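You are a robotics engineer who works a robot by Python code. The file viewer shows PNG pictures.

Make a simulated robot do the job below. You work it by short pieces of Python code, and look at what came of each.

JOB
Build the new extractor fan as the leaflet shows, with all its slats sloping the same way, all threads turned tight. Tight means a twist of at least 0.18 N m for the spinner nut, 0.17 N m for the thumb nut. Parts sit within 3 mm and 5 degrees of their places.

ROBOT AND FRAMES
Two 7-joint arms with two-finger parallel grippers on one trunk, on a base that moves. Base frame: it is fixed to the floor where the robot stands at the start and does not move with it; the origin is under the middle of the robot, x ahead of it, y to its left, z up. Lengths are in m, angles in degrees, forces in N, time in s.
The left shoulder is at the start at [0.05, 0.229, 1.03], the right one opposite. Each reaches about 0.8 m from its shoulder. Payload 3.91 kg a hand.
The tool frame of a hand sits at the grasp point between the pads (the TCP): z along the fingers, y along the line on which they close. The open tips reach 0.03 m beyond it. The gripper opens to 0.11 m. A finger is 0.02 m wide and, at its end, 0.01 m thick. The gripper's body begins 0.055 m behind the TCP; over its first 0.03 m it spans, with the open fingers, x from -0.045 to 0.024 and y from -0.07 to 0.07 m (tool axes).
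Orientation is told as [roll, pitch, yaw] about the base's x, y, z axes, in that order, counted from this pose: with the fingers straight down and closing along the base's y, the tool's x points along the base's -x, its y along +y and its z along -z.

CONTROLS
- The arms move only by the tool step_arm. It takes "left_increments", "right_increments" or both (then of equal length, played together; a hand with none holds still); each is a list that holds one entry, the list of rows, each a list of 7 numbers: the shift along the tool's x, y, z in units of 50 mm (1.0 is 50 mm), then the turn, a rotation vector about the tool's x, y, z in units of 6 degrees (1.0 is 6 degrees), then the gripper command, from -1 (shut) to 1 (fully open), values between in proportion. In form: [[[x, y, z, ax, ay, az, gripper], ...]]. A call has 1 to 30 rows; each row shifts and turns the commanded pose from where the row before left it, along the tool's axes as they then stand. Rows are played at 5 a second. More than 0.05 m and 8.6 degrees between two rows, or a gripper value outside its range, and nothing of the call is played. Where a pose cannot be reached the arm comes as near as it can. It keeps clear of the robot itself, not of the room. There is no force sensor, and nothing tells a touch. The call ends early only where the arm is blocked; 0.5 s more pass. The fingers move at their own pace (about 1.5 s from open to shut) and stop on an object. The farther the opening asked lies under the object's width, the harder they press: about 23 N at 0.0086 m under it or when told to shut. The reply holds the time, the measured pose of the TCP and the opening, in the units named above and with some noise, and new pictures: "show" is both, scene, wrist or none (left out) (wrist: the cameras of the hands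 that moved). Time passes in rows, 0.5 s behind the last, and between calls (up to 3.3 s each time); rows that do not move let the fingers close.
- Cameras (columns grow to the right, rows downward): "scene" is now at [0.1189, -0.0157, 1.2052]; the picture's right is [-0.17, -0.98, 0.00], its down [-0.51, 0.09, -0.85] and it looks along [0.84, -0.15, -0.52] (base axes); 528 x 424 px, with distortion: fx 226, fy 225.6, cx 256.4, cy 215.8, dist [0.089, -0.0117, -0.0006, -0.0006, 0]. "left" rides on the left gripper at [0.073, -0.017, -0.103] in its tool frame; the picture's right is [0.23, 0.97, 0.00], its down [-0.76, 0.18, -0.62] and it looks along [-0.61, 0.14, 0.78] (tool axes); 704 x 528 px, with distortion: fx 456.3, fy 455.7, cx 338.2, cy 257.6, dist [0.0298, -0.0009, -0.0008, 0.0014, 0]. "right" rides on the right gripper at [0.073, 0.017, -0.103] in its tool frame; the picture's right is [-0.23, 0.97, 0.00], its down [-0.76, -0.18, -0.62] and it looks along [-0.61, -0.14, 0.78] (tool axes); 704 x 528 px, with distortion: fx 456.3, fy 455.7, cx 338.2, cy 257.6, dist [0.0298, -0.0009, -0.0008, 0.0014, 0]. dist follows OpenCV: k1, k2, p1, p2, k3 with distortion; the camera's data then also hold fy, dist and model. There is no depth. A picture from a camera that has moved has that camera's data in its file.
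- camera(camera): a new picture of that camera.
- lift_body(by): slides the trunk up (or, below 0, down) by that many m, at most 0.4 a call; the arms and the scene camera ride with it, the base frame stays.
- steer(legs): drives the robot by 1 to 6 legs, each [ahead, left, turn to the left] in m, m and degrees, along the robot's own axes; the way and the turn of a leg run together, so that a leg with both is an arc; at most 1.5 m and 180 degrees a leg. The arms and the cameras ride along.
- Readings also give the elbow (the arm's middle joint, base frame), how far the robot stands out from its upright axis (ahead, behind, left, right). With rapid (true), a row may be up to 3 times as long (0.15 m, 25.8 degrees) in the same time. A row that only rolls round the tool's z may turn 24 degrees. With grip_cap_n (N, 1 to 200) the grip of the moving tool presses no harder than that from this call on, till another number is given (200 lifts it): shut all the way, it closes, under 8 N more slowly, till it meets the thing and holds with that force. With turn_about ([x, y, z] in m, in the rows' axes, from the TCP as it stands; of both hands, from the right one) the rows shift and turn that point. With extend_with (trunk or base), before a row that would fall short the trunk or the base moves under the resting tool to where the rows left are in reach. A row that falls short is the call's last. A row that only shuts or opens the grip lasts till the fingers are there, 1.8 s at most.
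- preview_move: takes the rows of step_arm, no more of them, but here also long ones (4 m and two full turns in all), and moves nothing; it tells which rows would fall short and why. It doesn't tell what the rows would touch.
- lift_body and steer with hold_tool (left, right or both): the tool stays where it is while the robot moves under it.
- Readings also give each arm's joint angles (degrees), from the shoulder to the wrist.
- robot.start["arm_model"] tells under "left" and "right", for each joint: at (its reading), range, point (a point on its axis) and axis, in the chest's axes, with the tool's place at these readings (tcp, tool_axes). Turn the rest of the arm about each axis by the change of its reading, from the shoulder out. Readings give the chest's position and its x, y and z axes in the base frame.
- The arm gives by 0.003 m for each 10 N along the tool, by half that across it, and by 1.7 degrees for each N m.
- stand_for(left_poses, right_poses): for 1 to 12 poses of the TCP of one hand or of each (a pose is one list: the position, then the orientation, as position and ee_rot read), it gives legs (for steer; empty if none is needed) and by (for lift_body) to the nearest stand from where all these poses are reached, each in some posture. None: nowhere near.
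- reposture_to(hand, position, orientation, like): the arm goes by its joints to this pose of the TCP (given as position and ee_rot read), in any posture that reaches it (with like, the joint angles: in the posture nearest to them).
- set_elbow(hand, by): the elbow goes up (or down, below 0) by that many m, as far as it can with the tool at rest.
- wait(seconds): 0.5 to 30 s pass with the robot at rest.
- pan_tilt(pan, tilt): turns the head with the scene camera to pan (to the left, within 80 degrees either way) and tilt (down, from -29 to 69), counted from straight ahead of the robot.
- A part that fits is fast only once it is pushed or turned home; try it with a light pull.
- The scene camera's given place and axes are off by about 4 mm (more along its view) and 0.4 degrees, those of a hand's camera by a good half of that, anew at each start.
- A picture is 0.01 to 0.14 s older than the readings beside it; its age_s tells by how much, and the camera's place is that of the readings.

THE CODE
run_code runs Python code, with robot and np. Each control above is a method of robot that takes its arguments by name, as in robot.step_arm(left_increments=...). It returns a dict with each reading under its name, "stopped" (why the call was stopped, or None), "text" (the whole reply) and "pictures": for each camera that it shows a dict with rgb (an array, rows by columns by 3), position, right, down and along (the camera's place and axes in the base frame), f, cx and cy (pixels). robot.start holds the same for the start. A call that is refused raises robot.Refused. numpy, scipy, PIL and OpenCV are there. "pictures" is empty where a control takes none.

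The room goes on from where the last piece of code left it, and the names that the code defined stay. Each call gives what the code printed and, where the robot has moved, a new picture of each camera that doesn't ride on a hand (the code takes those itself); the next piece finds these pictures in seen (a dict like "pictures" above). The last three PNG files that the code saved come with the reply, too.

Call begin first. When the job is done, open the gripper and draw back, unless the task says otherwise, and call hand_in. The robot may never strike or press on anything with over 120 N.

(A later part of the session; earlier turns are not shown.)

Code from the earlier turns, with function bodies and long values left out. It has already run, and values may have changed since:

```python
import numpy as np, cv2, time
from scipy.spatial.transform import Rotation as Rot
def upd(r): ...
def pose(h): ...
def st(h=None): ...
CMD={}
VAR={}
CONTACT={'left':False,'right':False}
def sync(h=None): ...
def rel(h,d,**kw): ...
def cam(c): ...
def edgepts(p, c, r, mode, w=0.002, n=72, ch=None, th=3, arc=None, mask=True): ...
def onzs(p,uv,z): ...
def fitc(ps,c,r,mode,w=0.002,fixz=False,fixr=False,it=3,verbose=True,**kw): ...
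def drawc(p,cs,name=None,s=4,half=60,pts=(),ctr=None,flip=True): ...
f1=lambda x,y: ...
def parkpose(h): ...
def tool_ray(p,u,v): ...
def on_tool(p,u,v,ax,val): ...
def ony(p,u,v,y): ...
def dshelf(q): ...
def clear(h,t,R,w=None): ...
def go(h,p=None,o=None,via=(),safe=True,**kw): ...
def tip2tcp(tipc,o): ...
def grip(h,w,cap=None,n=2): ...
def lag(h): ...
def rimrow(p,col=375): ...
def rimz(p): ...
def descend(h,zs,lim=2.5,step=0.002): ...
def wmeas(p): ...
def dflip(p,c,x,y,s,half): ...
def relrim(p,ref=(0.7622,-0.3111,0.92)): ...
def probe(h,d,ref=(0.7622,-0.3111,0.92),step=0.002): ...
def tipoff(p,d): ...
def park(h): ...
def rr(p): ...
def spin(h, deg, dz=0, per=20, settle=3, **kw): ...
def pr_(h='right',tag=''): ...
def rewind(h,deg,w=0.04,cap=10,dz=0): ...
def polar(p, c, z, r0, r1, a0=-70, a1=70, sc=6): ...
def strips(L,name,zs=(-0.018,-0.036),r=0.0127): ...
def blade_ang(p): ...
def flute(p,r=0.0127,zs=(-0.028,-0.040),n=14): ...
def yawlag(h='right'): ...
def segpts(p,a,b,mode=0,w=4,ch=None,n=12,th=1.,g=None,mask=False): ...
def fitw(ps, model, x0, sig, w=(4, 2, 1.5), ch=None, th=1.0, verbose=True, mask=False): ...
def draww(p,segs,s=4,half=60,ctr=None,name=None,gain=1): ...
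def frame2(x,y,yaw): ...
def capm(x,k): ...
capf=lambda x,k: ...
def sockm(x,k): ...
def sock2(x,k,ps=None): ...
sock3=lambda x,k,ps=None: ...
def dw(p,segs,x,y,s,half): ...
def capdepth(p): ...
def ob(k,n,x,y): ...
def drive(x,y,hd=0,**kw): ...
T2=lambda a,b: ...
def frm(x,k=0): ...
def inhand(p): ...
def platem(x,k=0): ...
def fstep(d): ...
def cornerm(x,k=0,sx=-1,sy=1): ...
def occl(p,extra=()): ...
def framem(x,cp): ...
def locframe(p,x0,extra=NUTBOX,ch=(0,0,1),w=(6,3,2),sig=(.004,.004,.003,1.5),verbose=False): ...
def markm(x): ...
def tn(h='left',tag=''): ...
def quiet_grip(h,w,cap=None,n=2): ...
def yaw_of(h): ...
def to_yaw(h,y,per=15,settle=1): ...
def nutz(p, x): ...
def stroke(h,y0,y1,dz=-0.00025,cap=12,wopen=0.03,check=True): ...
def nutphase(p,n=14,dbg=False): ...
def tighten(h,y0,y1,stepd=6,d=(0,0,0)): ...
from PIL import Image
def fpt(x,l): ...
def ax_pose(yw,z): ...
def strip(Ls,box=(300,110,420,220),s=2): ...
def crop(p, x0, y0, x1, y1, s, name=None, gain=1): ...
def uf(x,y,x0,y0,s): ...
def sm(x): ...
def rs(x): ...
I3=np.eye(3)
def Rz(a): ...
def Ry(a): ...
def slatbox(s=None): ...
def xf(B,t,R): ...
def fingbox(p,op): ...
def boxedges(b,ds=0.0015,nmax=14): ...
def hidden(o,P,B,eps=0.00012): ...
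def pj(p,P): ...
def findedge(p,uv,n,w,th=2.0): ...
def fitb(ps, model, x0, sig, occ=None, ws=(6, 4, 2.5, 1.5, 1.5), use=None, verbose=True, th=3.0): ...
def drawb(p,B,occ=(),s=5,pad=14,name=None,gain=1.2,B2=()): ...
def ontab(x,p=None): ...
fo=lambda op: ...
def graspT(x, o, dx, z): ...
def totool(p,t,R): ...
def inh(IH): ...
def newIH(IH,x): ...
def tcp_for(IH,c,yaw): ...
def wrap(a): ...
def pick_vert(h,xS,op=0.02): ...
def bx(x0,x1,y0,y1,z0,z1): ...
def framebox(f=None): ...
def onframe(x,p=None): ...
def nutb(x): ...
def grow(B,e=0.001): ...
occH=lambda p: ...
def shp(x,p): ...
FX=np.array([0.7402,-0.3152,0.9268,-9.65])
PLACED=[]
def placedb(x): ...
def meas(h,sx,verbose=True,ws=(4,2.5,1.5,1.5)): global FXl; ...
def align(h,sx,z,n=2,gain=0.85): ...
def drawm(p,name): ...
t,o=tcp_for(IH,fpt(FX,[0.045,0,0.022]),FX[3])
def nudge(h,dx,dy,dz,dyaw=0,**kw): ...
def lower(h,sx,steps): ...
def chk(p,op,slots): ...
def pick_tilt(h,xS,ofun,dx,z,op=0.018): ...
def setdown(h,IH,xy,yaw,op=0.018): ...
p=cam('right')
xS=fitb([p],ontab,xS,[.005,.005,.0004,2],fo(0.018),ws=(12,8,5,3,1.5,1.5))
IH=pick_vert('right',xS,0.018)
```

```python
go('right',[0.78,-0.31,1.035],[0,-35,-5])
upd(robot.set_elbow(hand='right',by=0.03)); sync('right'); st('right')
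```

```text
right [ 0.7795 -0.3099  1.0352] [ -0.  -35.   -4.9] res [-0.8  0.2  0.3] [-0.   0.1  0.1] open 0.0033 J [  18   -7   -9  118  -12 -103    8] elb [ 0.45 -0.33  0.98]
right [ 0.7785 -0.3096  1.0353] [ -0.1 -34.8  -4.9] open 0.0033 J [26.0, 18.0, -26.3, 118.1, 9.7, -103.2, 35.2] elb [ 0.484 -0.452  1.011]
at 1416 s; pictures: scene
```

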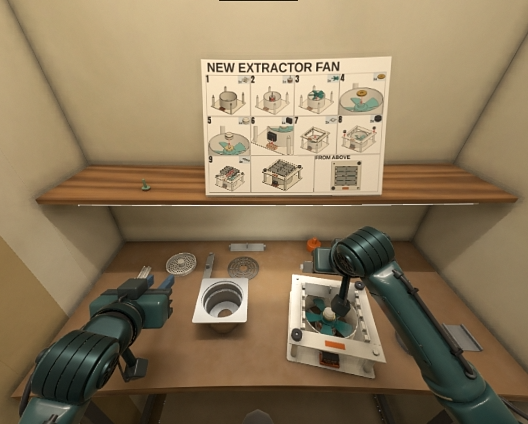

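```python
upd(robot.set_elbow(hand='right',by=0.1)); sync('right'); st('right')
t,o=tcp_for(IH,fpt(FX,[0.012,0,0.046]),FX[3]); go('right',t,o)
p,c,a,e=meas('right',0.015,ws=(8,5,3,1.5,1.5)); FX=FXl.copy(); drawm(p,'b.png')
```

```text
right [ 0.7788 -0.3099  1.0339] [ -0.  -34.9  -4.9] open 0.0033 J [47.1, 39.9, -55.5, 118.0, 30.6, -92.6, 63.2] elb [ 0.53  -0.554  1.11 ]
right [ 0.7512 -0.3167  1.0195] [-0.2  0.  -9.6] res [ 0.6 -0.2  0.6] [-0.  -0.  -0.1] open 0.0033 J [  58   37  -58  101   66 -105   63] elb [ 0.56 -0.54  1.14]
cmd z 1.0193 slat-slot mm [-3.24 -0.39 47.41] deg [-0.03 -0.19 -0.2 ] | lag [ 0.5 -0.3  0.2] [-0.  -0.  -0.1] | slip [ 0.1 -0.   0. ] [-0.  -0.2 -0.2] | frame [ 0.7419 -0.3156  0.926  -9.7712]
at 1420 s; pictures: scene, b.png
```

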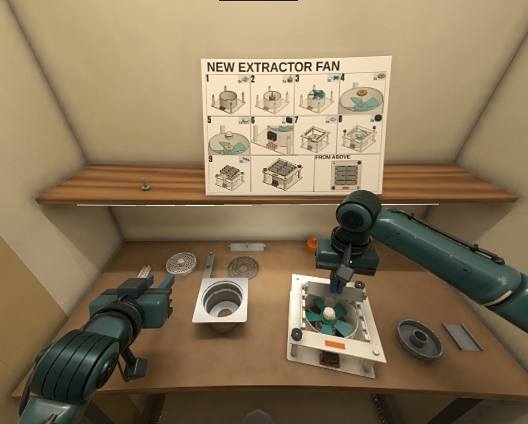

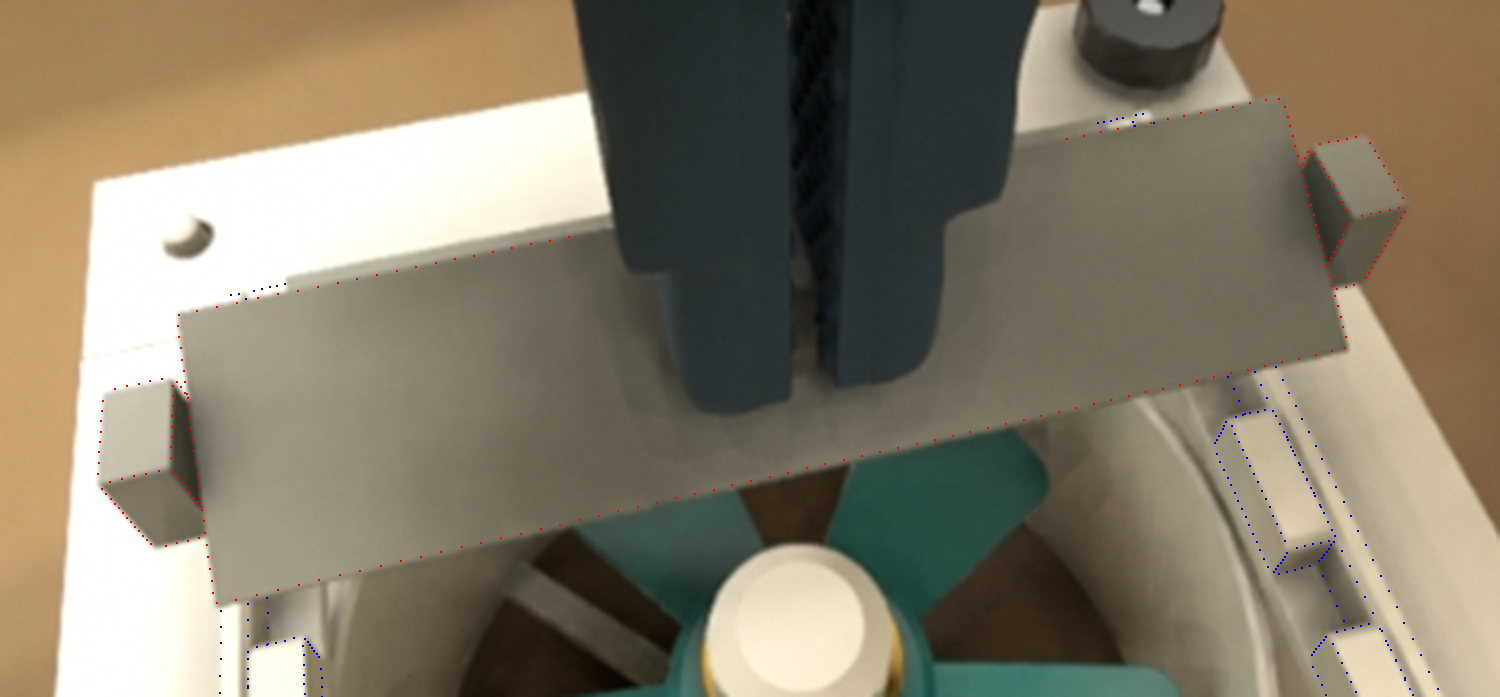

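```python
def insert_pre(h,sx):
    align(h,sx,0.024,n=1); p,c,a,e=align(h,sx,0.0125,n=1,gain=0.7)
    if abs(c[0])>0.0005 or abs(c[1])>0.0006 or abs(a[2])>0.3: p,c,a,e=align(h,sx,0.012,n=1,gain=0.6)
    return p,c,a,e
p,c,a,e=insert_pre('right',0.015)
if abs(c[0])<0.0008 and abs(c[1])<0.0009 and abs(a[2])<0.45:
    CONTACT['right']=True; p,c,a,e=lower('right',0.015,[0.002,0.002,0.002,0.002,0.002,0.0015,0.001,0.001])
drawm(p,'a.png')
```

```text
cmd z 1.0193 slat-slot mm [-3.28 -0.37 47.5 ] deg [-0.02 -0.19 -0.21] | lag [ 0.5 -0.3  0.2] [-0.  -0.  -0.1] | slip [0.1 0.  0. ] [-0.  -0.2 -0.2] | frame [ 0.7419 -0.3156  0.9259 -9.7536]
cmd z 0.9961 slat-slot mm [-0.52 -0.34 23.38] deg [ 0.07  0.05 -0.11] | lag [-0.5 -0.5  0.4] [-0.  -0.  -0.2] | slip [ 0.1 -0.   0. ] [ 0.1  0.1 -0.1] | frame [ 0.7412 -0.3157  0.9268 -9.7032]
cmd z 0.9961 slat-slot mm [-0.54 -0.34 23.39] deg [ 0.06  0.04 -0.11] | lag [-0.5 -0.5  0.4] [-0.  -0.  -0.2] | slip [ 0.1 -0.   0. ] [ 0.1  0.1 -0.1] | frame [ 0.7412 -0.3157  0.9268 -9.7032]
cmd z 0.9857 slat-slot mm [ 0.26 -0.24 13.31] deg [0.03 0.01 0.33] | lag [ 0.5 -0.4  1.1] [ 0.1 -0.   0.2] | slip [ 0.1 -0.   0. ] [ 0.   0.  -0.2] | frame [ 0.7414 -0.3156  0.9267 -9.7926]
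cmd z 0.9857 slat-slot mm [ 0.27 -0.22 13.37] deg [0.03 0.02 0.32] | lag [ 0.5 -0.4  1.1] [ 0.1 -0.   0.2] | slip [0.1 0.  0.1] [ 0.   0.  -0.2] | frame [ 0.7414 -0.3156  0.9267 -9.79  ]
cmd z 0.9842 slat-slot mm [-0.32  0.21 11.17] deg [-0.04 -0.06 -0.1 ] | lag [ 0.2  0.6 -0.3] [-0.  -0.1 -0. ] | slip [0.1 0.  0.1] [ 0.   0.  -0.2] | frame [ 0.7417 -0.3158  0.9271 -9.7336]
cmd z 0.9822 slat-slot mm [-0.29  0.28  9.22] deg [-0.14 -0.11 -0.13] | lag [ 0.5  0.2 -0.2] [-0.1 -0.1 -0. ] | slip [0.1 0.  0.1] [-0.  -0.  -0.2] | frame [ 0.7421 -0.3158  0.9269 -9.7665]
cmd z 0.9802 slat-slot mm [-0.26  0.27  7.19] deg [-0.08 -0.12 -0.12] | lag [ 0.4 -0.2 -0.1] [-0.  -0.2 -0.1] | slip [0.1 0.  0.1] [-0.   0.  -0.2] | frame [ 0.742  -0.3163  0.927  -9.7744]
cmd z 0.9782 slat-slot mm [-0.3   0.21  5.02] deg [-0.03 -0.04 -0.02] | lag [-0.5 -0.1  0.1] [-0.  -0.2 -0.1] | slip [ 0. -0.  0.] [-0.   0.1 -0.1] | frame [ 0.7411 -0.316   0.9273 -9.7998]
cmd z 0.9762 slat-slot mm [-0.32  0.3   3.58] deg [-0.03  0.06 -0.04] | lag [0.2 0.3 1.5] [ 0.  -0.  -0.1] | slip [ 0. -0.  0.] [ 0.   0.1 -0.1] | frame [ 0.7417 -0.3157  0.9282 -9.7892]
cmd z 0.9742 slat-slot mm [-0.37  0.34  1.39] deg [ 0.02  0.03 -0.03] | lag [-0.2  0.6  0.2] [ 0.  -0.  -0.1] | slip [ 0. -0.  0.] [ 0.   0.1 -0.1] | frame [ 0.7414 -0.3154  0.9271 -9.8418]
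cmd z 0.9727 slat-slot mm [-0.14  0.03  1.04] deg [ 0.14 -0.12 -0.08] | lag [-0.1  0.3  1.4] [-0.  -0.1 -0.1] | slip [0.1 0.  0. ] [ 0.1  0.  -0.1] | frame [ 0.7414 -0.3154  0.9271 -9.8371]
cmd z 0.9717 slat-slot mm [-0.14  0.02  1.04] deg [ 0.13 -0.1  -0.04] | lag [-0.1  0.2  2.4] [-0.  -0.1 -0.1] | slip [0.1 0.  0. ] [ 0.1  0.  -0.1] | frame [ 0.7414 -0.3154  0.9271 -9.8529]
at 1430 s; pictures: scene, a.png
```

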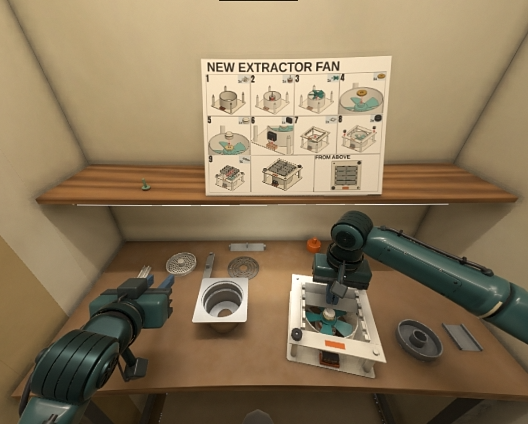

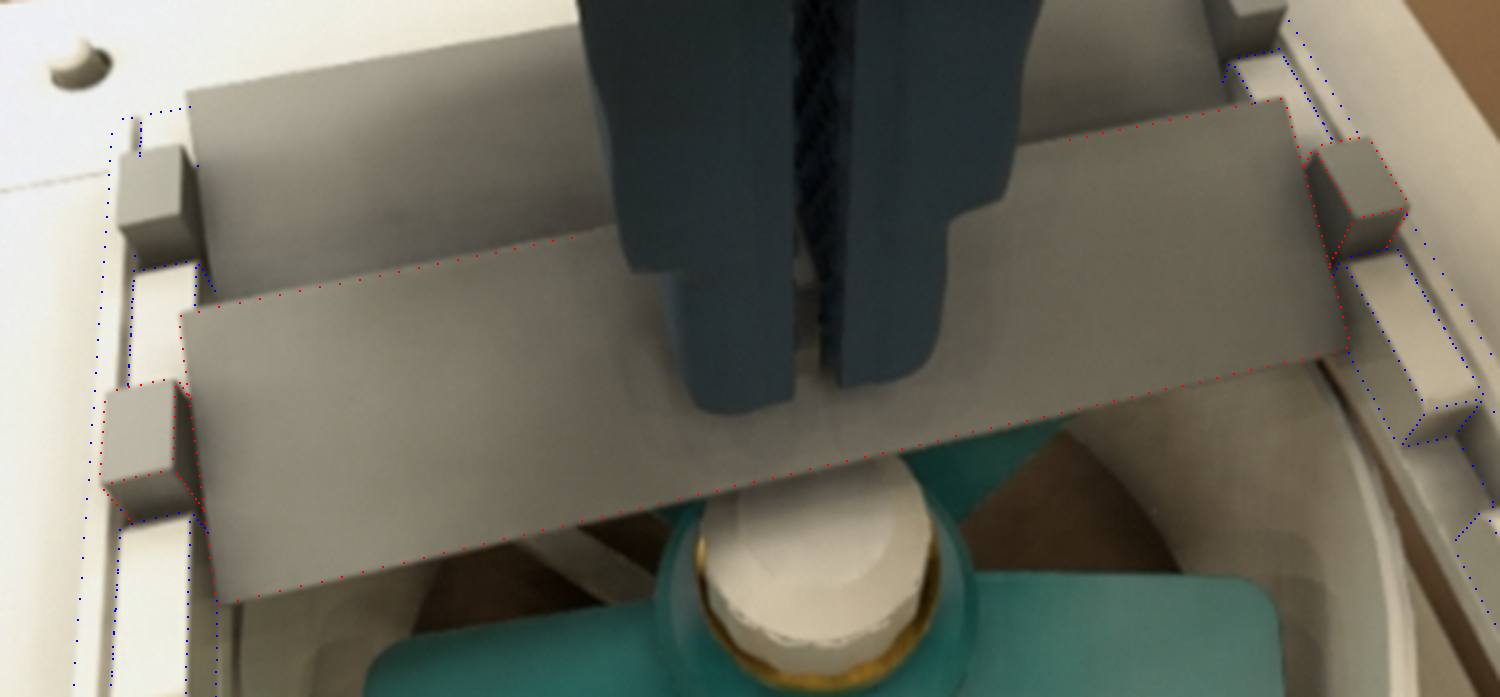

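```python
import cv2
def flow(p0,p1,pts):
    g=[cv2.cvtColor(q['rgb'],cv2.COLOR_RGB2GRAY) for q in(p0,p1)]; a=np.float32(pts).reshape(-1,1,2); b,s,_=cv2.calcOpticalFlowPyrLK(g[0],g[1],a,None,winSize=(25,25),maxLevel=2); return (b-a).reshape(-1,2)
nudge('right',0,0,-0.002); p0,c,a,e=meas('right',0.015)
pts=pj(p0,np.array([fpt(p0['fx'],l) for l in([0.08,0.08,0],[-0.015,0.066,0.005],[-0.015,-0.066,0.005],[0.08,-0.08,0.015],[0.015,0.065,0.016],[0.015,-0.065,0.016])]))
PL=[p0]
for dz in (0.0035,0.001,0.001,0.001):
    nudge('right',0,0,dz); p,c,a,e=meas('right',0.015); PL.append(p); print('   flow',flow(p0,p,pts).round(1).tolist())
```

```text
cmd z 0.9697 slat-slot mm [-0.2   0.04  1.01] deg [ 0.11 -0.09 -0.05] | lag [ 0.2 -0.6  4.6] [-0.  -0.1 -0.1] | slip [0.1 0.  0. ] [ 0.1  0.  -0.1] | frame [ 0.7418 -0.3162  0.9274 -9.8296]
cmd z 0.9732 slat-slot mm [-0.19  0.04  1.01] deg [ 0.06 -0.05 -0.05] | lag [ 0.3 -0.4  1.1] [-0.1 -0.1 -0.1] | slip [0.1 0.  0. ] [ 0.2  0.1 -0.1] | frame [ 0.7418 -0.3162  0.9274 -9.8081]
   flow [[0.30000001192092896, 0.10000000149011612], [0.10000000149011612, -0.10000000149011612], [0.20000000298023224, -0.10000000149011612], [0.10000000149011612, -0.20000000298023224], [0.10000000149011612, 0.0], [0.20000000298023224, -0.0]]
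cmd z 0.9742 slat-slot mm [-0.18  0.03  1.  ] deg [ 0.13 -0.02 -0.05] | lag [ 0.3 -0.5  0.1] [ 0.  -0.  -0.1] | slip [0.1 0.  0. ] [ 0.1  0.  -0.1] | frame [ 0.7418 -0.3162  0.9274 -9.8293]
   flow [[0.20000000298023224, 0.20000000298023224], [0.5, 1.399999976158142], [0.4000000059604645, 0.20000000298023224], [0.10000000149011612, 0.10000000149011612], [-0.10000000149011612, -0.30000001192092896], [0.10000000149011612, -0.699999988079071]]
cmd z 0.9752 slat-slot mm [-0.17 -0.02  1.01] deg [ 0.21 -0.04 -0.04] | lag [-0.2  0.6 -1.6] [ 0.1 -0.  -0.1] | slip [0.1 0.  0. ] [ 0.2  0.  -0.1] | frame [ 0.7413 -0.315   0.9266 -9.7998]
   flow [[0.20000000298023224, 0.20000000298023224], [0.6000000238418579, 2.4000000953674316], [0.5, 0.30000001192092896], [0.10000000149011612, 0.10000000149011612], [-0.20000000298023224, -0.4000000059604645], [0.20000000298023224, -1.100000023841858]]
cmd z 0.9762 slat-slot mm [-0.07 -0.01  1.08] deg [ 0.21 -0.16 -0.09] | lag [-0.   0.4 -2.6] [ 0.1 -0.1 -0.1] | slip [0.1 0.  0. ] [ 0.1 -0.1 -0.1] | frame [ 0.7414 -0.3152  0.9265 -9.7828]
   flow [[0.20000000298023224, 0.20000000298023224], [0.30000001192092896, 1.100000023841858], [0.4000000059604645, 0.10000000149011612], [0.10000000149011612, 0.20000000298023224], [-0.10000000149011612, -0.20000000298023224], [0.20000000298023224, -0.5]]
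at 1435 s; pictures: scene
```

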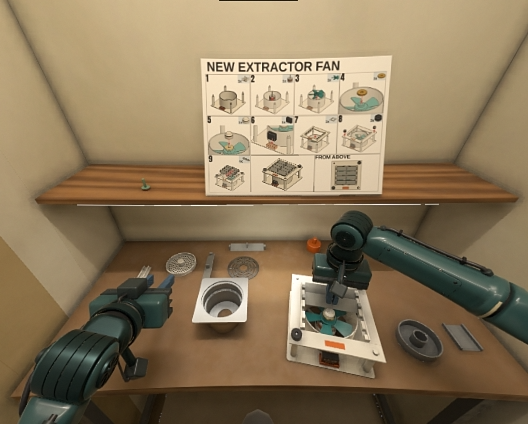

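```python
nudge('right',0,0,-0.005); meas('right',0.015); nudge('right',0,0,0.0028)
grip('right',0.016); CONTACT['right']=False; VAR['right'][0]+=0.3
PLACED.append(0.015); FX=FXl.copy()
rel('right',[0,0,0.016],quiet=True); nudge('right',0.03,0,0); p=cam('right'); x,B=chk(p,0.016,[0.045,0.015]); drawb(p,B,fingbox(p,0.016),name='a.png',gain=1,pad=40,B2=onframe(x)[:12]); FX=x.copy()
```

```text
cmd z 0.9712 slat-slot mm [-0.14 -0.03  1.09] deg [ 0.26 -0.18 -0.1 ] | lag [-0.5  0.3  3. ] [ 0.2 -0.2 -0.1] | slip [0.1 0.  0. ] [ 0.1  0.1 -0.1] | frame [ 0.7411 -0.3152  0.9272 -9.7697]
right opening 0.0163 res [-0.4 -0.2 -0.4]
slot 0.045 mm [0.7 0.2 1.1] deg [-0.5 -0.9 -0.4]
slot 0.015 mm [0.2 0.1 1.2] deg [-0.1  0.5 -0.2]
at 1443 s; pictures: scene, a.png
```

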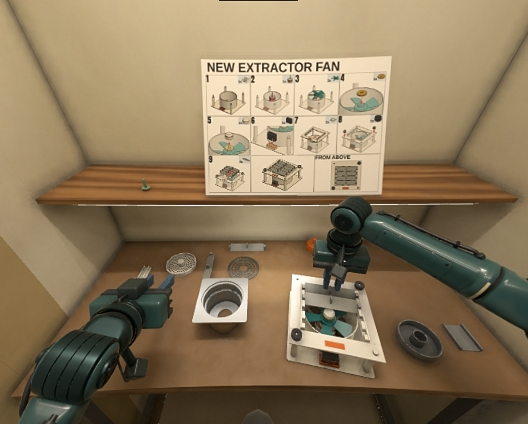

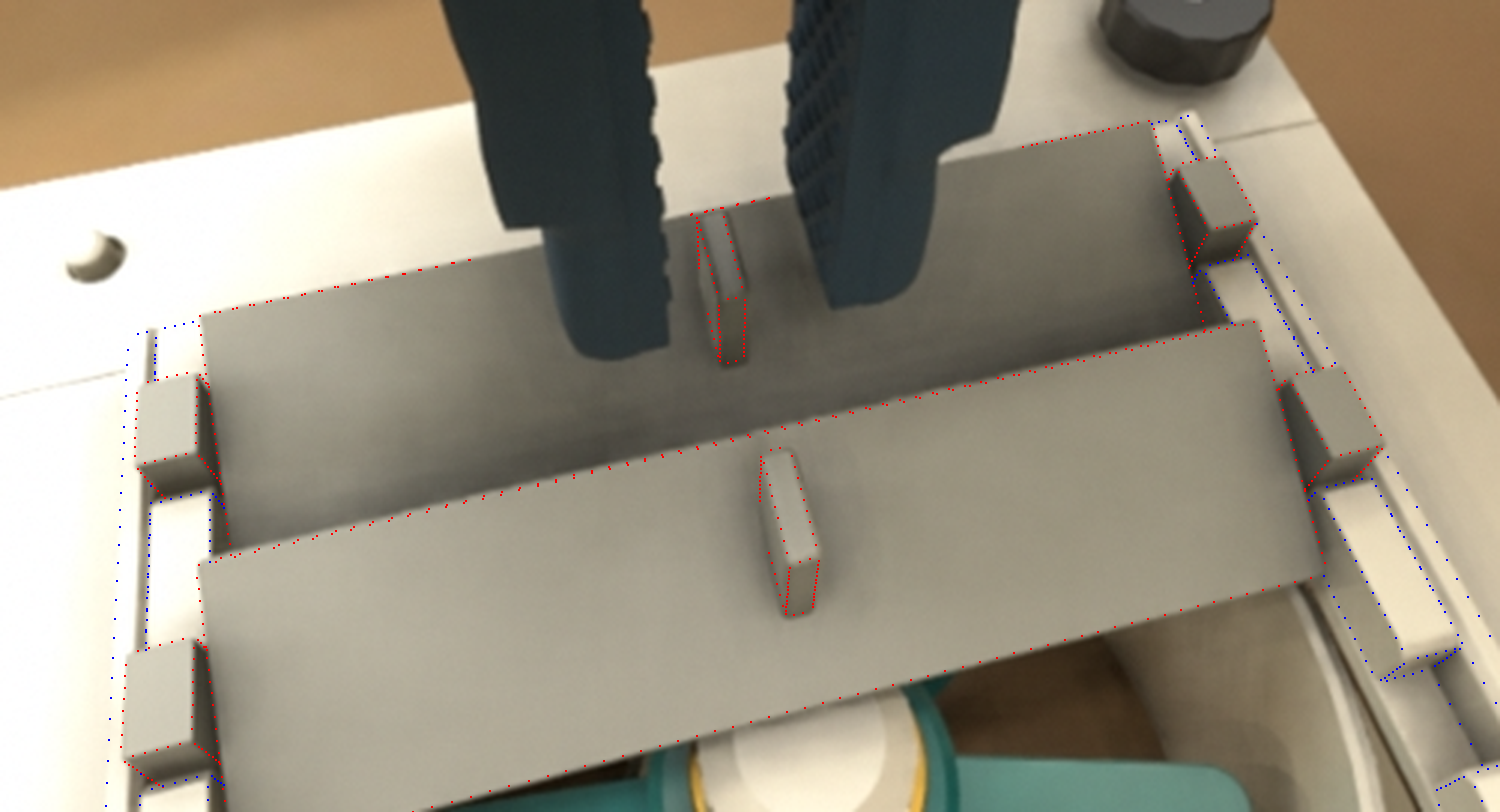

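```python
PLACED.remove(0.045)
c0=fpt(FX,[0.0455,0.0001,0.0011]); o=[0,0,FX[3]-0.1]; G=graspT(c0,o,-0.001,0.0168)
go('right',G,o,step=0.004); p=cam('right')
m=lambda d,p: xf(slatbox(),c0+d[:3],Rz(FX[3]+d[3])); occ1=lambda op:(lambda p: fingbox(p,op)+onframe(FX)+grow(placedb(FX+[0,0,0.001,0]),0.0005))
d=fitb([p],m,np.zeros(4),[.001,.001,.001,1],occ1(0.016),ws=(4,2.5,1.5)); print(totool(p,c0+d[:3],I3)[0])
CONTACT['right']=True; grip('right',0.0,cap=200,n=3); p=cam('right'); d=fitb([p],m,d,[.001,.001,.001,1],occ1(0.003),ws=(4,2.5,1.5)); IH=totool(p,c0+d[:3],Rz(FX[3]+d[3])); print(IH[0])
def meas(h,sx,verbose=True,ws=(4,2.5,1.5,1.5)):
    global FXl
    p,e,ea=lag(h); pb_=grow(placedb(FX+[0,0,0.001,0]),0.001)
    d=fitb([p],inh(IH),np.zeros(6),[.0005,.0005,.0005,1,1,1],lambda p: fingbox(p,0.003)+pb_+onframe(FX)[:12],ws=(3,1.5,1.5),verbose=False); ih=newIH(IH,d)
    x=fitb([p],onframe,FX,[.002,.002,.001,1],lambda p: fingbox(p,.003)+grow(inh(IH)(d,p))+nutb(FX)+pb_,ws=ws,verbose=False); FXl=x
    T,Q=p['est']; c=Rz(x[3]).T@(T+Q@ih[0]-x[:3])-[sx,0,0]; a=Rot.from_matrix(Rz(x[3]).T@Q@ih[1]).as_rotvec(degrees=True)
    if verbose: print('cmd z',CMD[h][0][2].round(4),'slat-slot mm',(c*1e3).round(2),'deg',a.round(2),'| lag',e.round(1),ea.round(1),'| slip',(d[:3]*1e3).round(1),d[3:].round(1),'| frame',x.round(4))
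    p['dd']=d; p['fx']=x
    return p,c,a,e
p0,c,a,e=meas('right',0.045)
for dz in (-0.0015,-0.0015,-0.0015):
    nudge('right',0,0,dz); p,c,a,e=meas('right',0.045)
drawm(p,'a.png')
```

```text
right [ 0.7853 -0.3229  0.9754] [-0.  -0.  -9.9] res [1.1 0.5 0.4] [-0.1 -0.1  0.2] open 0.0163 J [ 59  35 -64  90  65 -96  57] elb [ 0.57 -0.53  1.14]
fitb [-0.0002  0.0001 -0.0003 -0.1751] n 164 mad 0.37
[-0.0002  0.0001  0.0468]
right opening 0.003 res [1.1 0.8 0.7]
fitb [ 0.0002 -0.0001 -0.0004 -0.0007] n 118 mad 0.29
[-0.0001 -0.0002  0.0468]
cmd z 0.9751 slat-slot mm [0.59 0.11 1.04] deg [-0.04 -0.22 -0.09] | lag [ 0.7  0.1 -0.3] [-0.3 -0.   0.4] | slip [ 0.  0. -0.] [-0.  -0.2 -0. ] | frame [ 0.7413 -0.3158  0.927  -9.74  ]
cmd z 0.9736 slat-slot mm [0.54 0.07 1.08] deg [ 0.08 -0.23 -0.06] | lag [0.7 0.1 1.2] [-0.1 -0.2  0.1] | slip [-0. -0. -0.] [-0.  -0.2 -0. ] | frame [ 0.7414 -0.3155  0.927  -9.9384]
cmd z 0.9721 slat-slot mm [0.4  0.05 1.14] deg [ 0.06 -0.24 -0.12] | lag [0.7 0.1 2.7] [-0.1 -0.2  0.1] | slip [-0. -0. -0.] [-0.1 -0.2 -0. ] | frame [ 0.7415 -0.3155  0.9269 -9.8752]
cmd z 0.9706 slat-slot mm [0.39 0.05 1.15] deg [ 0.05 -0.28 -0.13] | lag [0.7 0.1 4.2] [-0.1 -0.2  0.1] | slip [-0. -0. -0.] [-0.1 -0.2 -0. ] | frame [ 0.7416 -0.3156  0.9269 -9.8605]
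at 1448 s; pictures: scene, a.png
```

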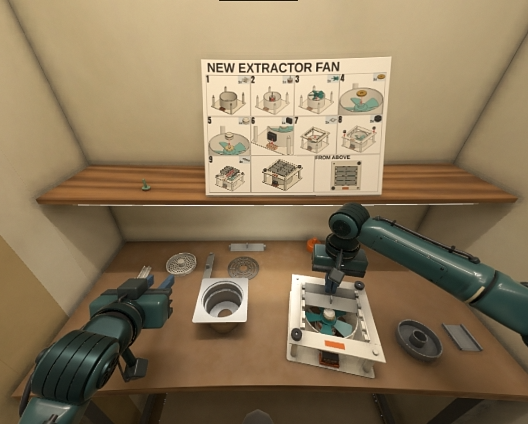

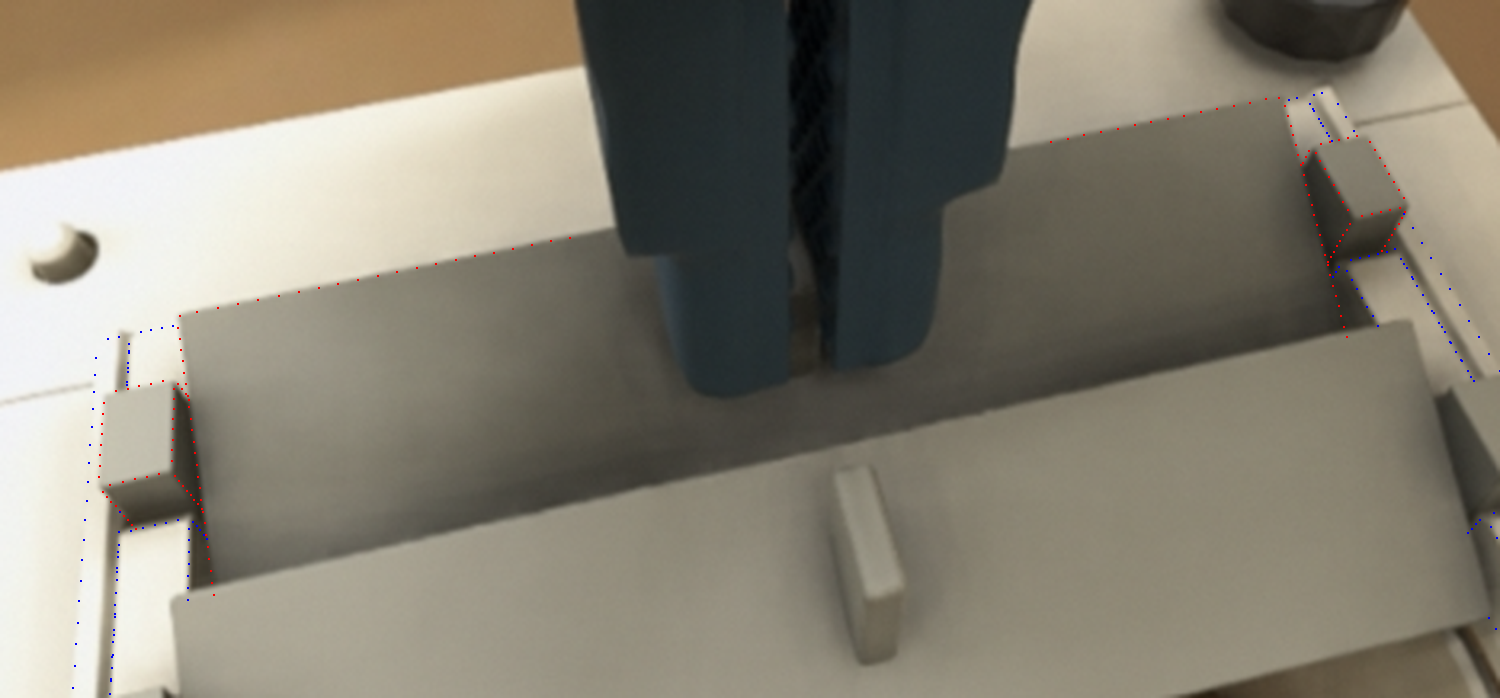

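```python
p0=p; pts=pj(p0,np.array([fpt(p0['fx'],l) for l in([0.08,0.08,0],[0.08,-0.08,0.015],[0.015,0.065,0.016],[0.015,0,0.027],[0.045,0.065,0.016],[0.045,-0.065,0.016])]))
for dz in (0.004,0.001,0.0008):
    nudge('right',0,0,dz); p,c,a,e=meas('right',0.045); print('   flow',np.round(flow(p0,p,pts).astype(float),1).tolist(), 'read z',pose('right')[0][2].round(4))
```

```text
cmd z 0.9746 slat-slot mm [0.44 0.03 1.03] deg [ 0.04 -0.18 -0.11] | lag [0.7 0.1 0.2] [-0.1 -0.1  0.1] | slip [ 0.  -0.  -0.1] [-0.1 -0.2 -0. ] | frame [ 0.7415 -0.3155  0.927  -9.8903]
   flow [[0.1, 0.1], [0.1, -0.0], [-0.3, -1.8], [5.2, 16.5], [-0.5, -0.6], [0.1, -1.3]] read z 0.9758
cmd z 0.9756 slat-slot mm [0.57 0.09 1.08] deg [ 0.01 -0.25 -0.06] | lag [ 0.7  0.1 -0.8] [-0.2 -0.2  0.4] | slip [-0. -0. -0.] [-0.1 -0.2 -0. ] | frame [ 0.7414 -0.3157  0.927  -9.7587]
   flow [[0.1, 0.1], [0.0, -0.0], [-0.2, -1.2], [3.4, 10.8], [-0.3, -0.2], [0.2, -0.7]] read z 0.9758
cmd z 0.9764 slat-slot mm [0.59 0.09 1.07] deg [ 0.01 -0.28 -0.06] | lag [ 0.8  0.1 -1.6] [-0.2 -0.2  0.4] | slip [ 0.  0. -0.] [-0.1 -0.2 -0. ] | frame [ 0.7414 -0.3157  0.9269 -9.7624]
   flow [[0.1, 0.1], [0.0, -0.0], [-0.2, -1.2], [3.0, 9.5], [-0.3, -0.2], [0.2, -0.7]] read z 0.9758
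at 1451 s; pictures: scene
```

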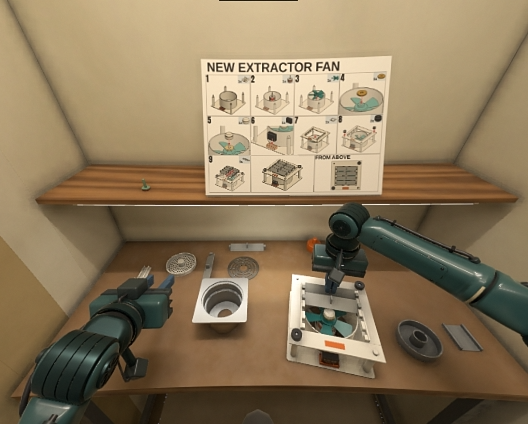

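```python
nudge('right',0,0,0.001); p,c,a,e=meas('right',0.045); print('   flow',np.round(flow(p0,p,pts).astype(float),1).tolist(), 'read z',pose('right')[0][2].round(4))
Image.fromarray(np.vstack([np.array(crop(q,100,280,600,460,2.8)) for q in(p0,p)])).save('a.png')
```

```text
cmd z 0.9774 slat-slot mm [0.22 0.23 3.73] deg [-0.03 -0.39  0.01] | lag [ 0.1  0.3 -0.5] [-0.2 -0.2  0.4] | slip [ 0. -0. -0.] [-0.1 -0.2 -0. ] | frame [ 0.7411 -0.3156  0.9264 -9.8272]
   flow [[-3.0, -4.1], [1.0, -5.0], [-3.8, -4.5], [2.5, 4.5], [-0.2, -0.4], [-0.1, -1.0]] read z 0.9762
at 1452 s; pictures: scene, a.png
```

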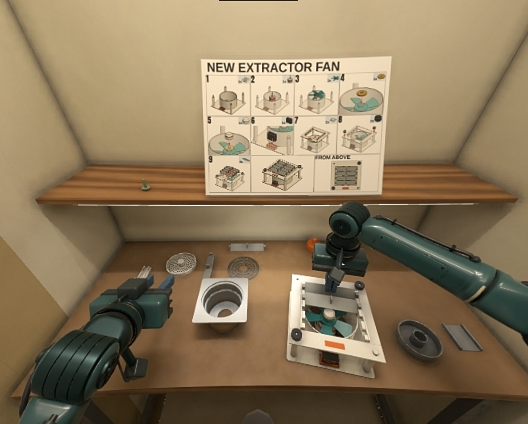

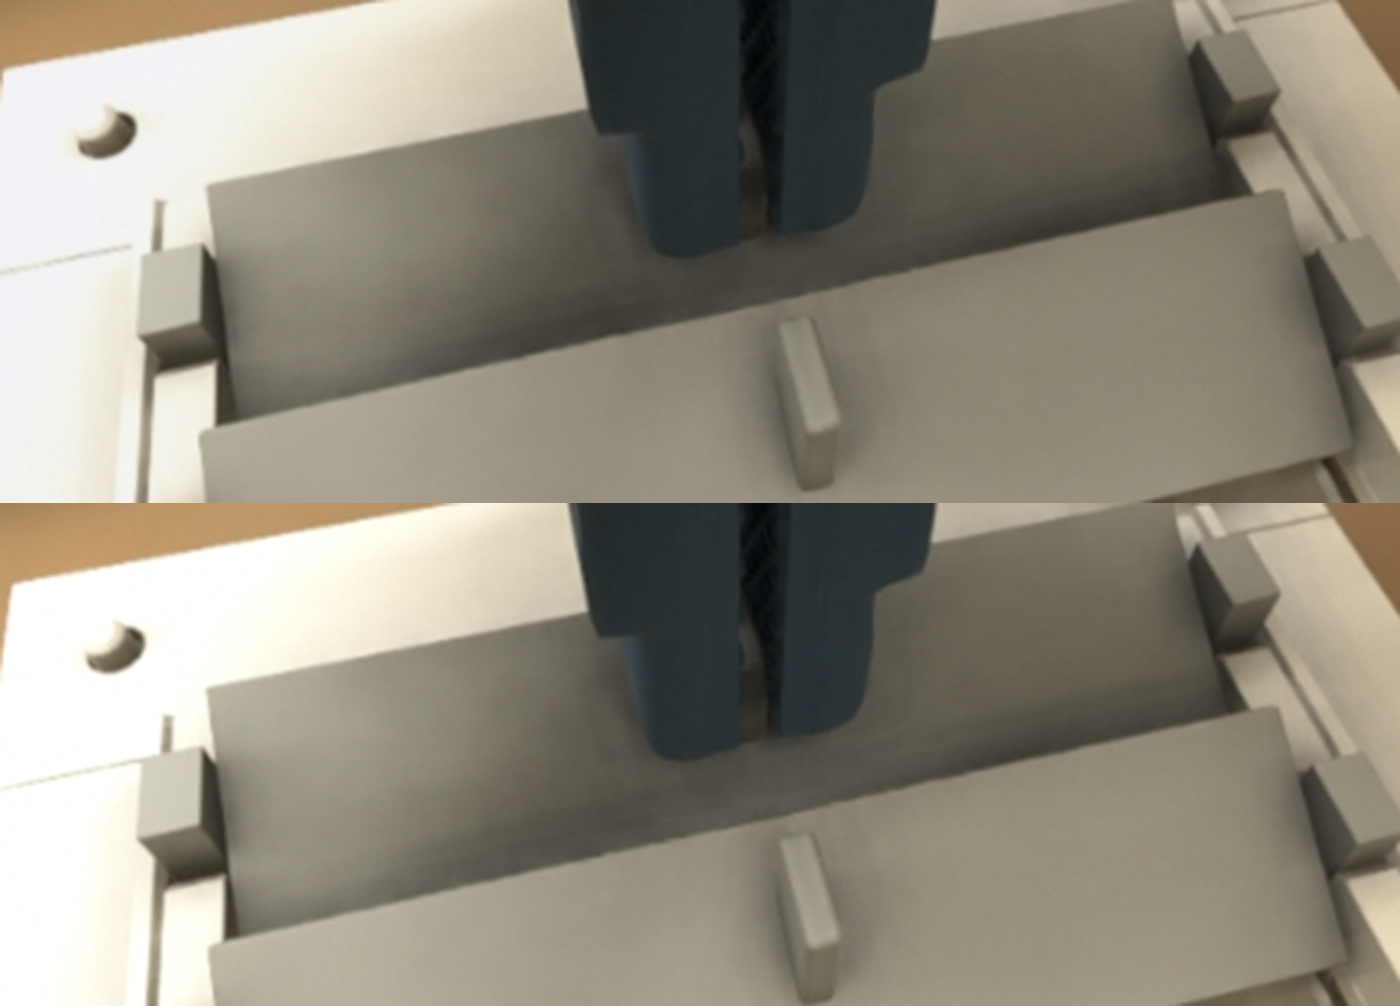

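```python
for dz in (-0.002,-0.0015,-0.0015,-0.002):
    nudge('right',0,0,dz); p,c,a,e=meas('right',0.045)
p1_=p
nudge('right',0,0,0.0045); nudge('right',0,0,0.0009); p,c,a,e=meas('right',0.045); print('   flow',np.round(flow(p1_,p,pts[:2]).astype(float),1).tolist(), np.round(flow(p0,p,pts[:2]).astype(float),1).tolist())
nudge('right',0,0,-0.004); meas('right',0.045); nudge('right',0,0,0.0025)
grip('right',0.016); CONTACT['right']=False; VAR['right'][0]+=0.3; PLACED.append(0.045); FX=FXl.copy()
rel('right',[0,0,0.02],quiet=True); go('right',[0.745,-0.316,1.02],[0,0,-9.8],quiet=True); p=cam('right'); x,B=chk(p,0.016,[0.045,0.015]); drawb(p,B,fingbox(p,0.016),name='a.png',gain=1,pad=60,B2=onframe(x)[:12]); print(x)
```

```text
cmd z 0.9754 slat-slot mm [0.68 0.15 1.21] deg [-0.01 -0.31 -0.04] | lag [ 0.6  0.9 -0.4] [-0.1 -0.2  0.2] | slip [-0. -0. -0.] [-0.1 -0.2 -0. ] | frame [ 0.7412 -0.3149  0.927  -9.8681]
cmd z 0.9739 slat-slot mm [0.75 0.23 0.87] deg [ 0.07 -0.42 -0.06] | lag [0.7 0.9 0.8] [-0.1 -0.3  0.2] | slip [ 0. -0. -0.] [-0.  -0.3 -0. ] | frame [ 0.7413 -0.3149  0.927  -9.852 ]
cmd z 0.9724 slat-slot mm [0.79 0.28 0.83] deg [ 0.06 -0.42 -0.06] | lag [0.6 0.9 2.3] [-0.1 -0.3  0.2] | slip [-0. -0. -0.] [-0.  -0.3 -0. ] | frame [ 0.7412 -0.3149  0.9271 -9.8608]
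cmd z 0.9704 slat-slot mm [0.14 0.4  0.72] deg [ 0.08 -0.45 -0.02] | lag [0.  1.  4.2] [-0.  -0.3  0.2] | slip [ 0. -0. -0.] [-0.1 -0.3 -0. ] | frame [ 0.7412 -0.3151  0.9271 -9.9278]
cmd z 0.9758 slat-slot mm [0.41 0.38 2.1 ] deg [ 0.02 -0.3  -0.23] | lag [ 0.6  0.8 -0.2] [-0.1 -0.2  0.2] | slip [-0. -0. -0.] [-0.1 -0.2 -0.1] | frame [ 0.7413 -0.3153  0.9267 -9.7499]
   flow [[-1.1, -1.3], [0.8, -1.8]] [[-1.7, -1.2], [-0.4, -1.7]]
cmd z 0.9718 slat-slot mm [0.77 0.41 0.86] deg [ 0.06 -0.41 -0.12] | lag [0.8 1.2 3.4] [-0.1 -0.3  0.2] | slip [-0. -0. -0.] [-0.  -0.2 -0.1] | frame [ 0.7414 -0.3148  0.9276 -9.8611]
right opening 0.0162 res [ 0.3  1.1 -0.4]
slot 0.045 mm [0.4 0.4 1. ] deg [ 0.  -0.2 -0.1]
slot 0.015 mm [0.1 0.2 1.3] deg [-0.2 -0.  -0.2]
[ 0.7415 -0.316   0.9272 -9.9211]
at 1463 s; pictures: scene, a.png
```

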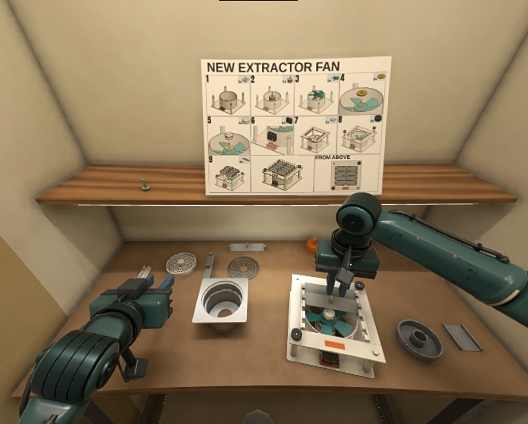

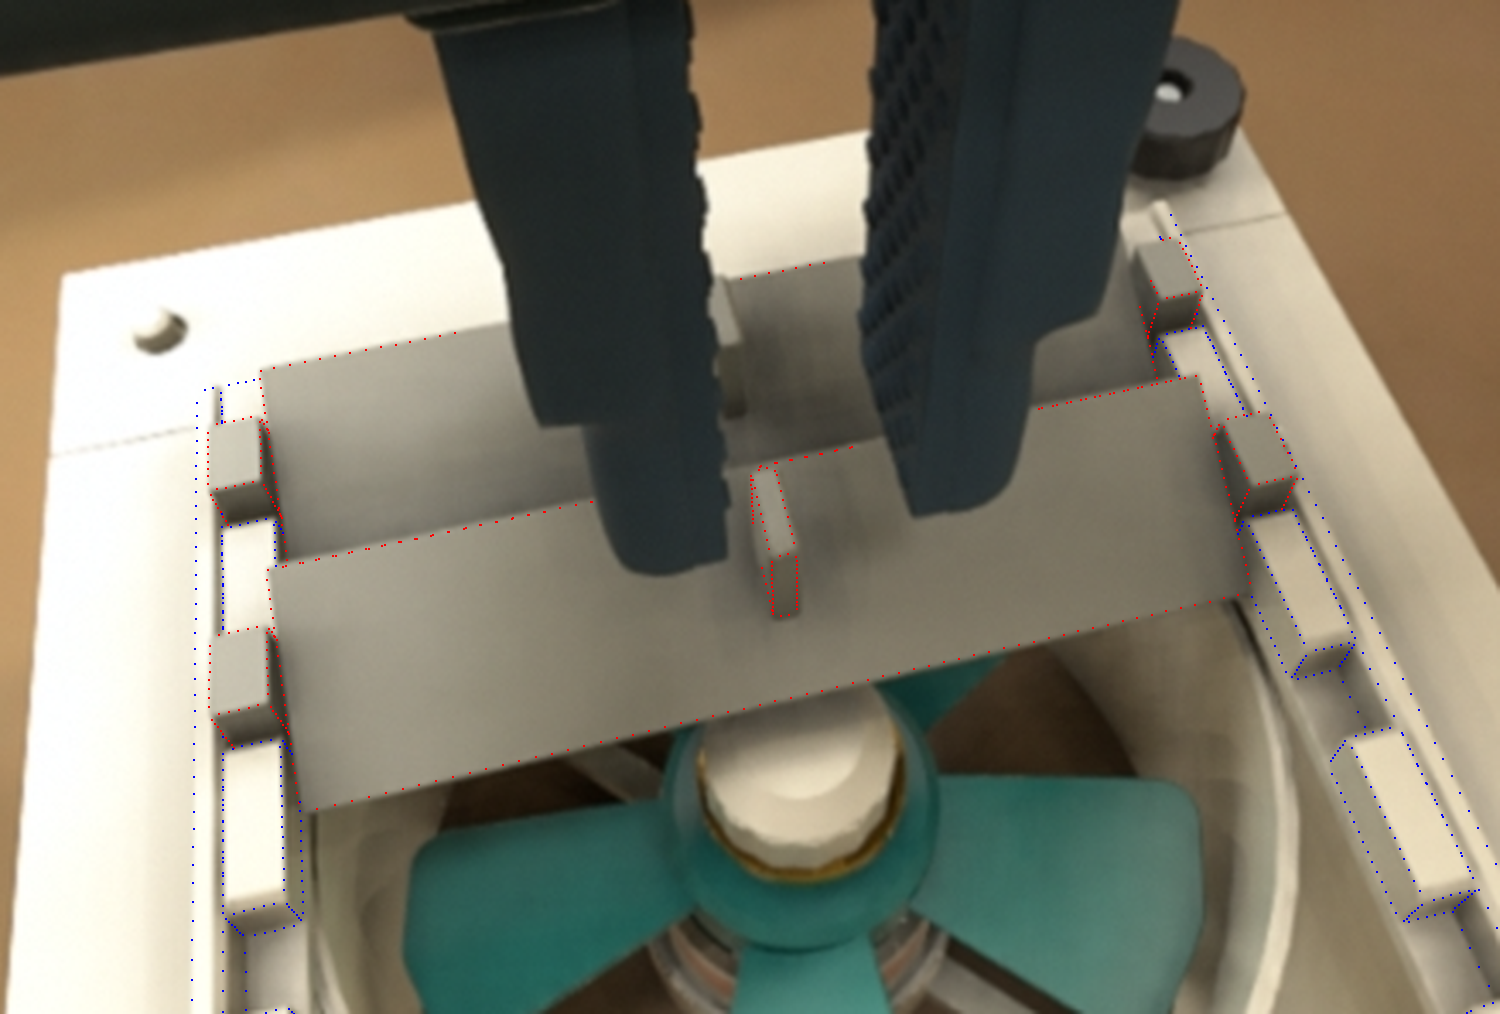

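```python
FX=x.copy()
def regrip(h,sx,op=0.016):
    global IH
    if sx in PLACED: PLACED.remove(sx)
    c0=fpt(FX,[sx+0.0003,0.0001,0.0011]); o=[0,0,FX[3]]; G=graspT(c0,o,-0.001,0.0168)
    go(h,G+[0,0,0.016],o,quiet=True); go(h,G,o,step=0.004,quiet=True); p=cam(h)
    m=lambda d,p: xf(slatbox(),c0+d[:3],Rz(FX[3]+d[3])); occ1=lambda op:(lambda p: fingbox(p,op)+onframe(FX)+grow(placedb(FX+[0,0,0.001,0]),0.0005))
    d=fitb([p],m,np.zeros(4),[.001,.001,.001,1],occ1(op),ws=(4,2.5,1.5),verbose=False); print('before',totool(p,c0+d[:3],I3)[0])
    CONTACT[h]=True; grip(h,0.0,cap=200,n=3); p=cam(h); d=fitb([p],m,d,[.001,.001,.001,1],occ1(0.003),ws=(4,2.5,1.5),verbose=False); IH=totool(p,c0+d[:3],Rz(FX[3]+d[3])); print(IH[0])
regrip('right',0.045)
p2_,c,a,e=meas('right',0.045); print('flow vs caught', np.round(flow(p0,p2_,pts[[0,1,4,5]]).astype(float),1).tolist())
nudge('right',0,0,0.0012); p,c,a,e=meas('right',0.045); print('   flow',np.round(flow(p2_,p,pts[:2]).astype(float),1).tolist())
```

```text
before [-0.0003  0.0003  0.0473]
right opening 0.0032 res [1.  1.  0.4]
[-0.0002 -0.0002  0.0474]
cmd z 0.9751 slat-slot mm [0.03 0.16 1.1 ] deg [ 0.   -0.47 -0.01] | lag [1.  0.6 0.2] [-0.1  0.2  0.1] | slip [0. 0. 0.] [ 0.  -0.5 -0. ] | frame [ 0.7422 -0.3156  0.9269 -9.8856]
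flow vs caught [[0.1, -1.2], [0.9, -0.2], [-0.5, -1.6], [0.8, -0.4]]
cmd z 0.9763 slat-slot mm [0.03 0.13 1.13] deg [ 0.07 -0.47  0.01] | lag [ 0.3  0.1 -0.4] [-0.   0.2  0.1] | slip [ 0.  -0.   0.1] [ 0.  -0.5 -0.2] | frame [  0.7415  -0.316    0.9275 -10.0156]
   flow [[-0.4, 0.5], [-0.4, -0.2]]
at 1467 s; pictures: scene
```

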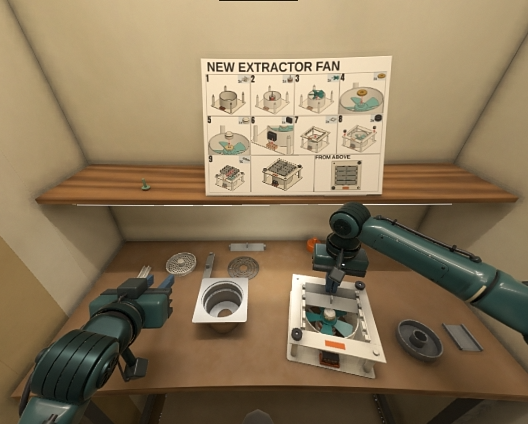

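```python
nudge('right',0,0,-0.0035); meas('right',0.045); nudge('right',0,0,0.002); meas('right',0.045)
grip('right',0.016); CONTACT['right']=False; VAR['right'][0]+=0.3; PLACED.append(0.045); FX=FXl.copy()
rel('right',[0,0,0.02],quiet=True); go('right',[0.745,-0.316,1.02],[0,0,-9.8],quiet=True); p=cam('right'); x,B=chk(p,0.016,[0.045,0.015]); FX=x.copy(); print(x)
go('right',[0.75,-0.38,1.05],[0,-40,0],quiet=True); park('right')
q=cam('scene'); Image.fromarray(q['rgb']).crop((130,210,400,390)).resize((1350,900),Image.BICUBIC).save('a.png')
```

```text
cmd z 0.9728 slat-slot mm [0.02 0.14 1.12] deg [-0.01 -0.53  0.01] | lag [0.2 0.1 3.1] [-0.1  0.1  0.1] | slip [ 0. -0.  0.] [ 0.  -0.5 -0.2] | frame [  0.7415  -0.3161   0.9275 -10.0411]
cmd z 0.9748 slat-slot mm [0.03 0.12 1.11] deg [ 0.06 -0.58 -0.01] | lag [0.1 0.  1.1] [-0.   0.1  0.1] | slip [ 0. -0.  0.] [ 0.  -0.5 -0.2] | frame [  0.7414  -0.3161   0.9275 -10.0375]
right opening 0.016 res [-0.1  0.3 -0.4]
slot 0.045 mm [ 0.2 -0.   1.2] deg [ 0.  -0.5 -0.2]
slot 0.015 mm [0.1 0.1 1.2] deg [-0.2  0.2 -0.3]
[  0.7414  -0.3162   0.9266 -10.0284]
right [ 0.7216 -0.3458  1.0506] [ -0.1 -64.9   0.3] open 0.016 J [-8.5, 13.6, -11.1, 138.5, -7.4, -65.0, 19.2] elb [ 0.315 -0.434  0.968]
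[0.465, 0.295, 0.345, 0.355]
at 1478 s; pictures: scene, a.png
```

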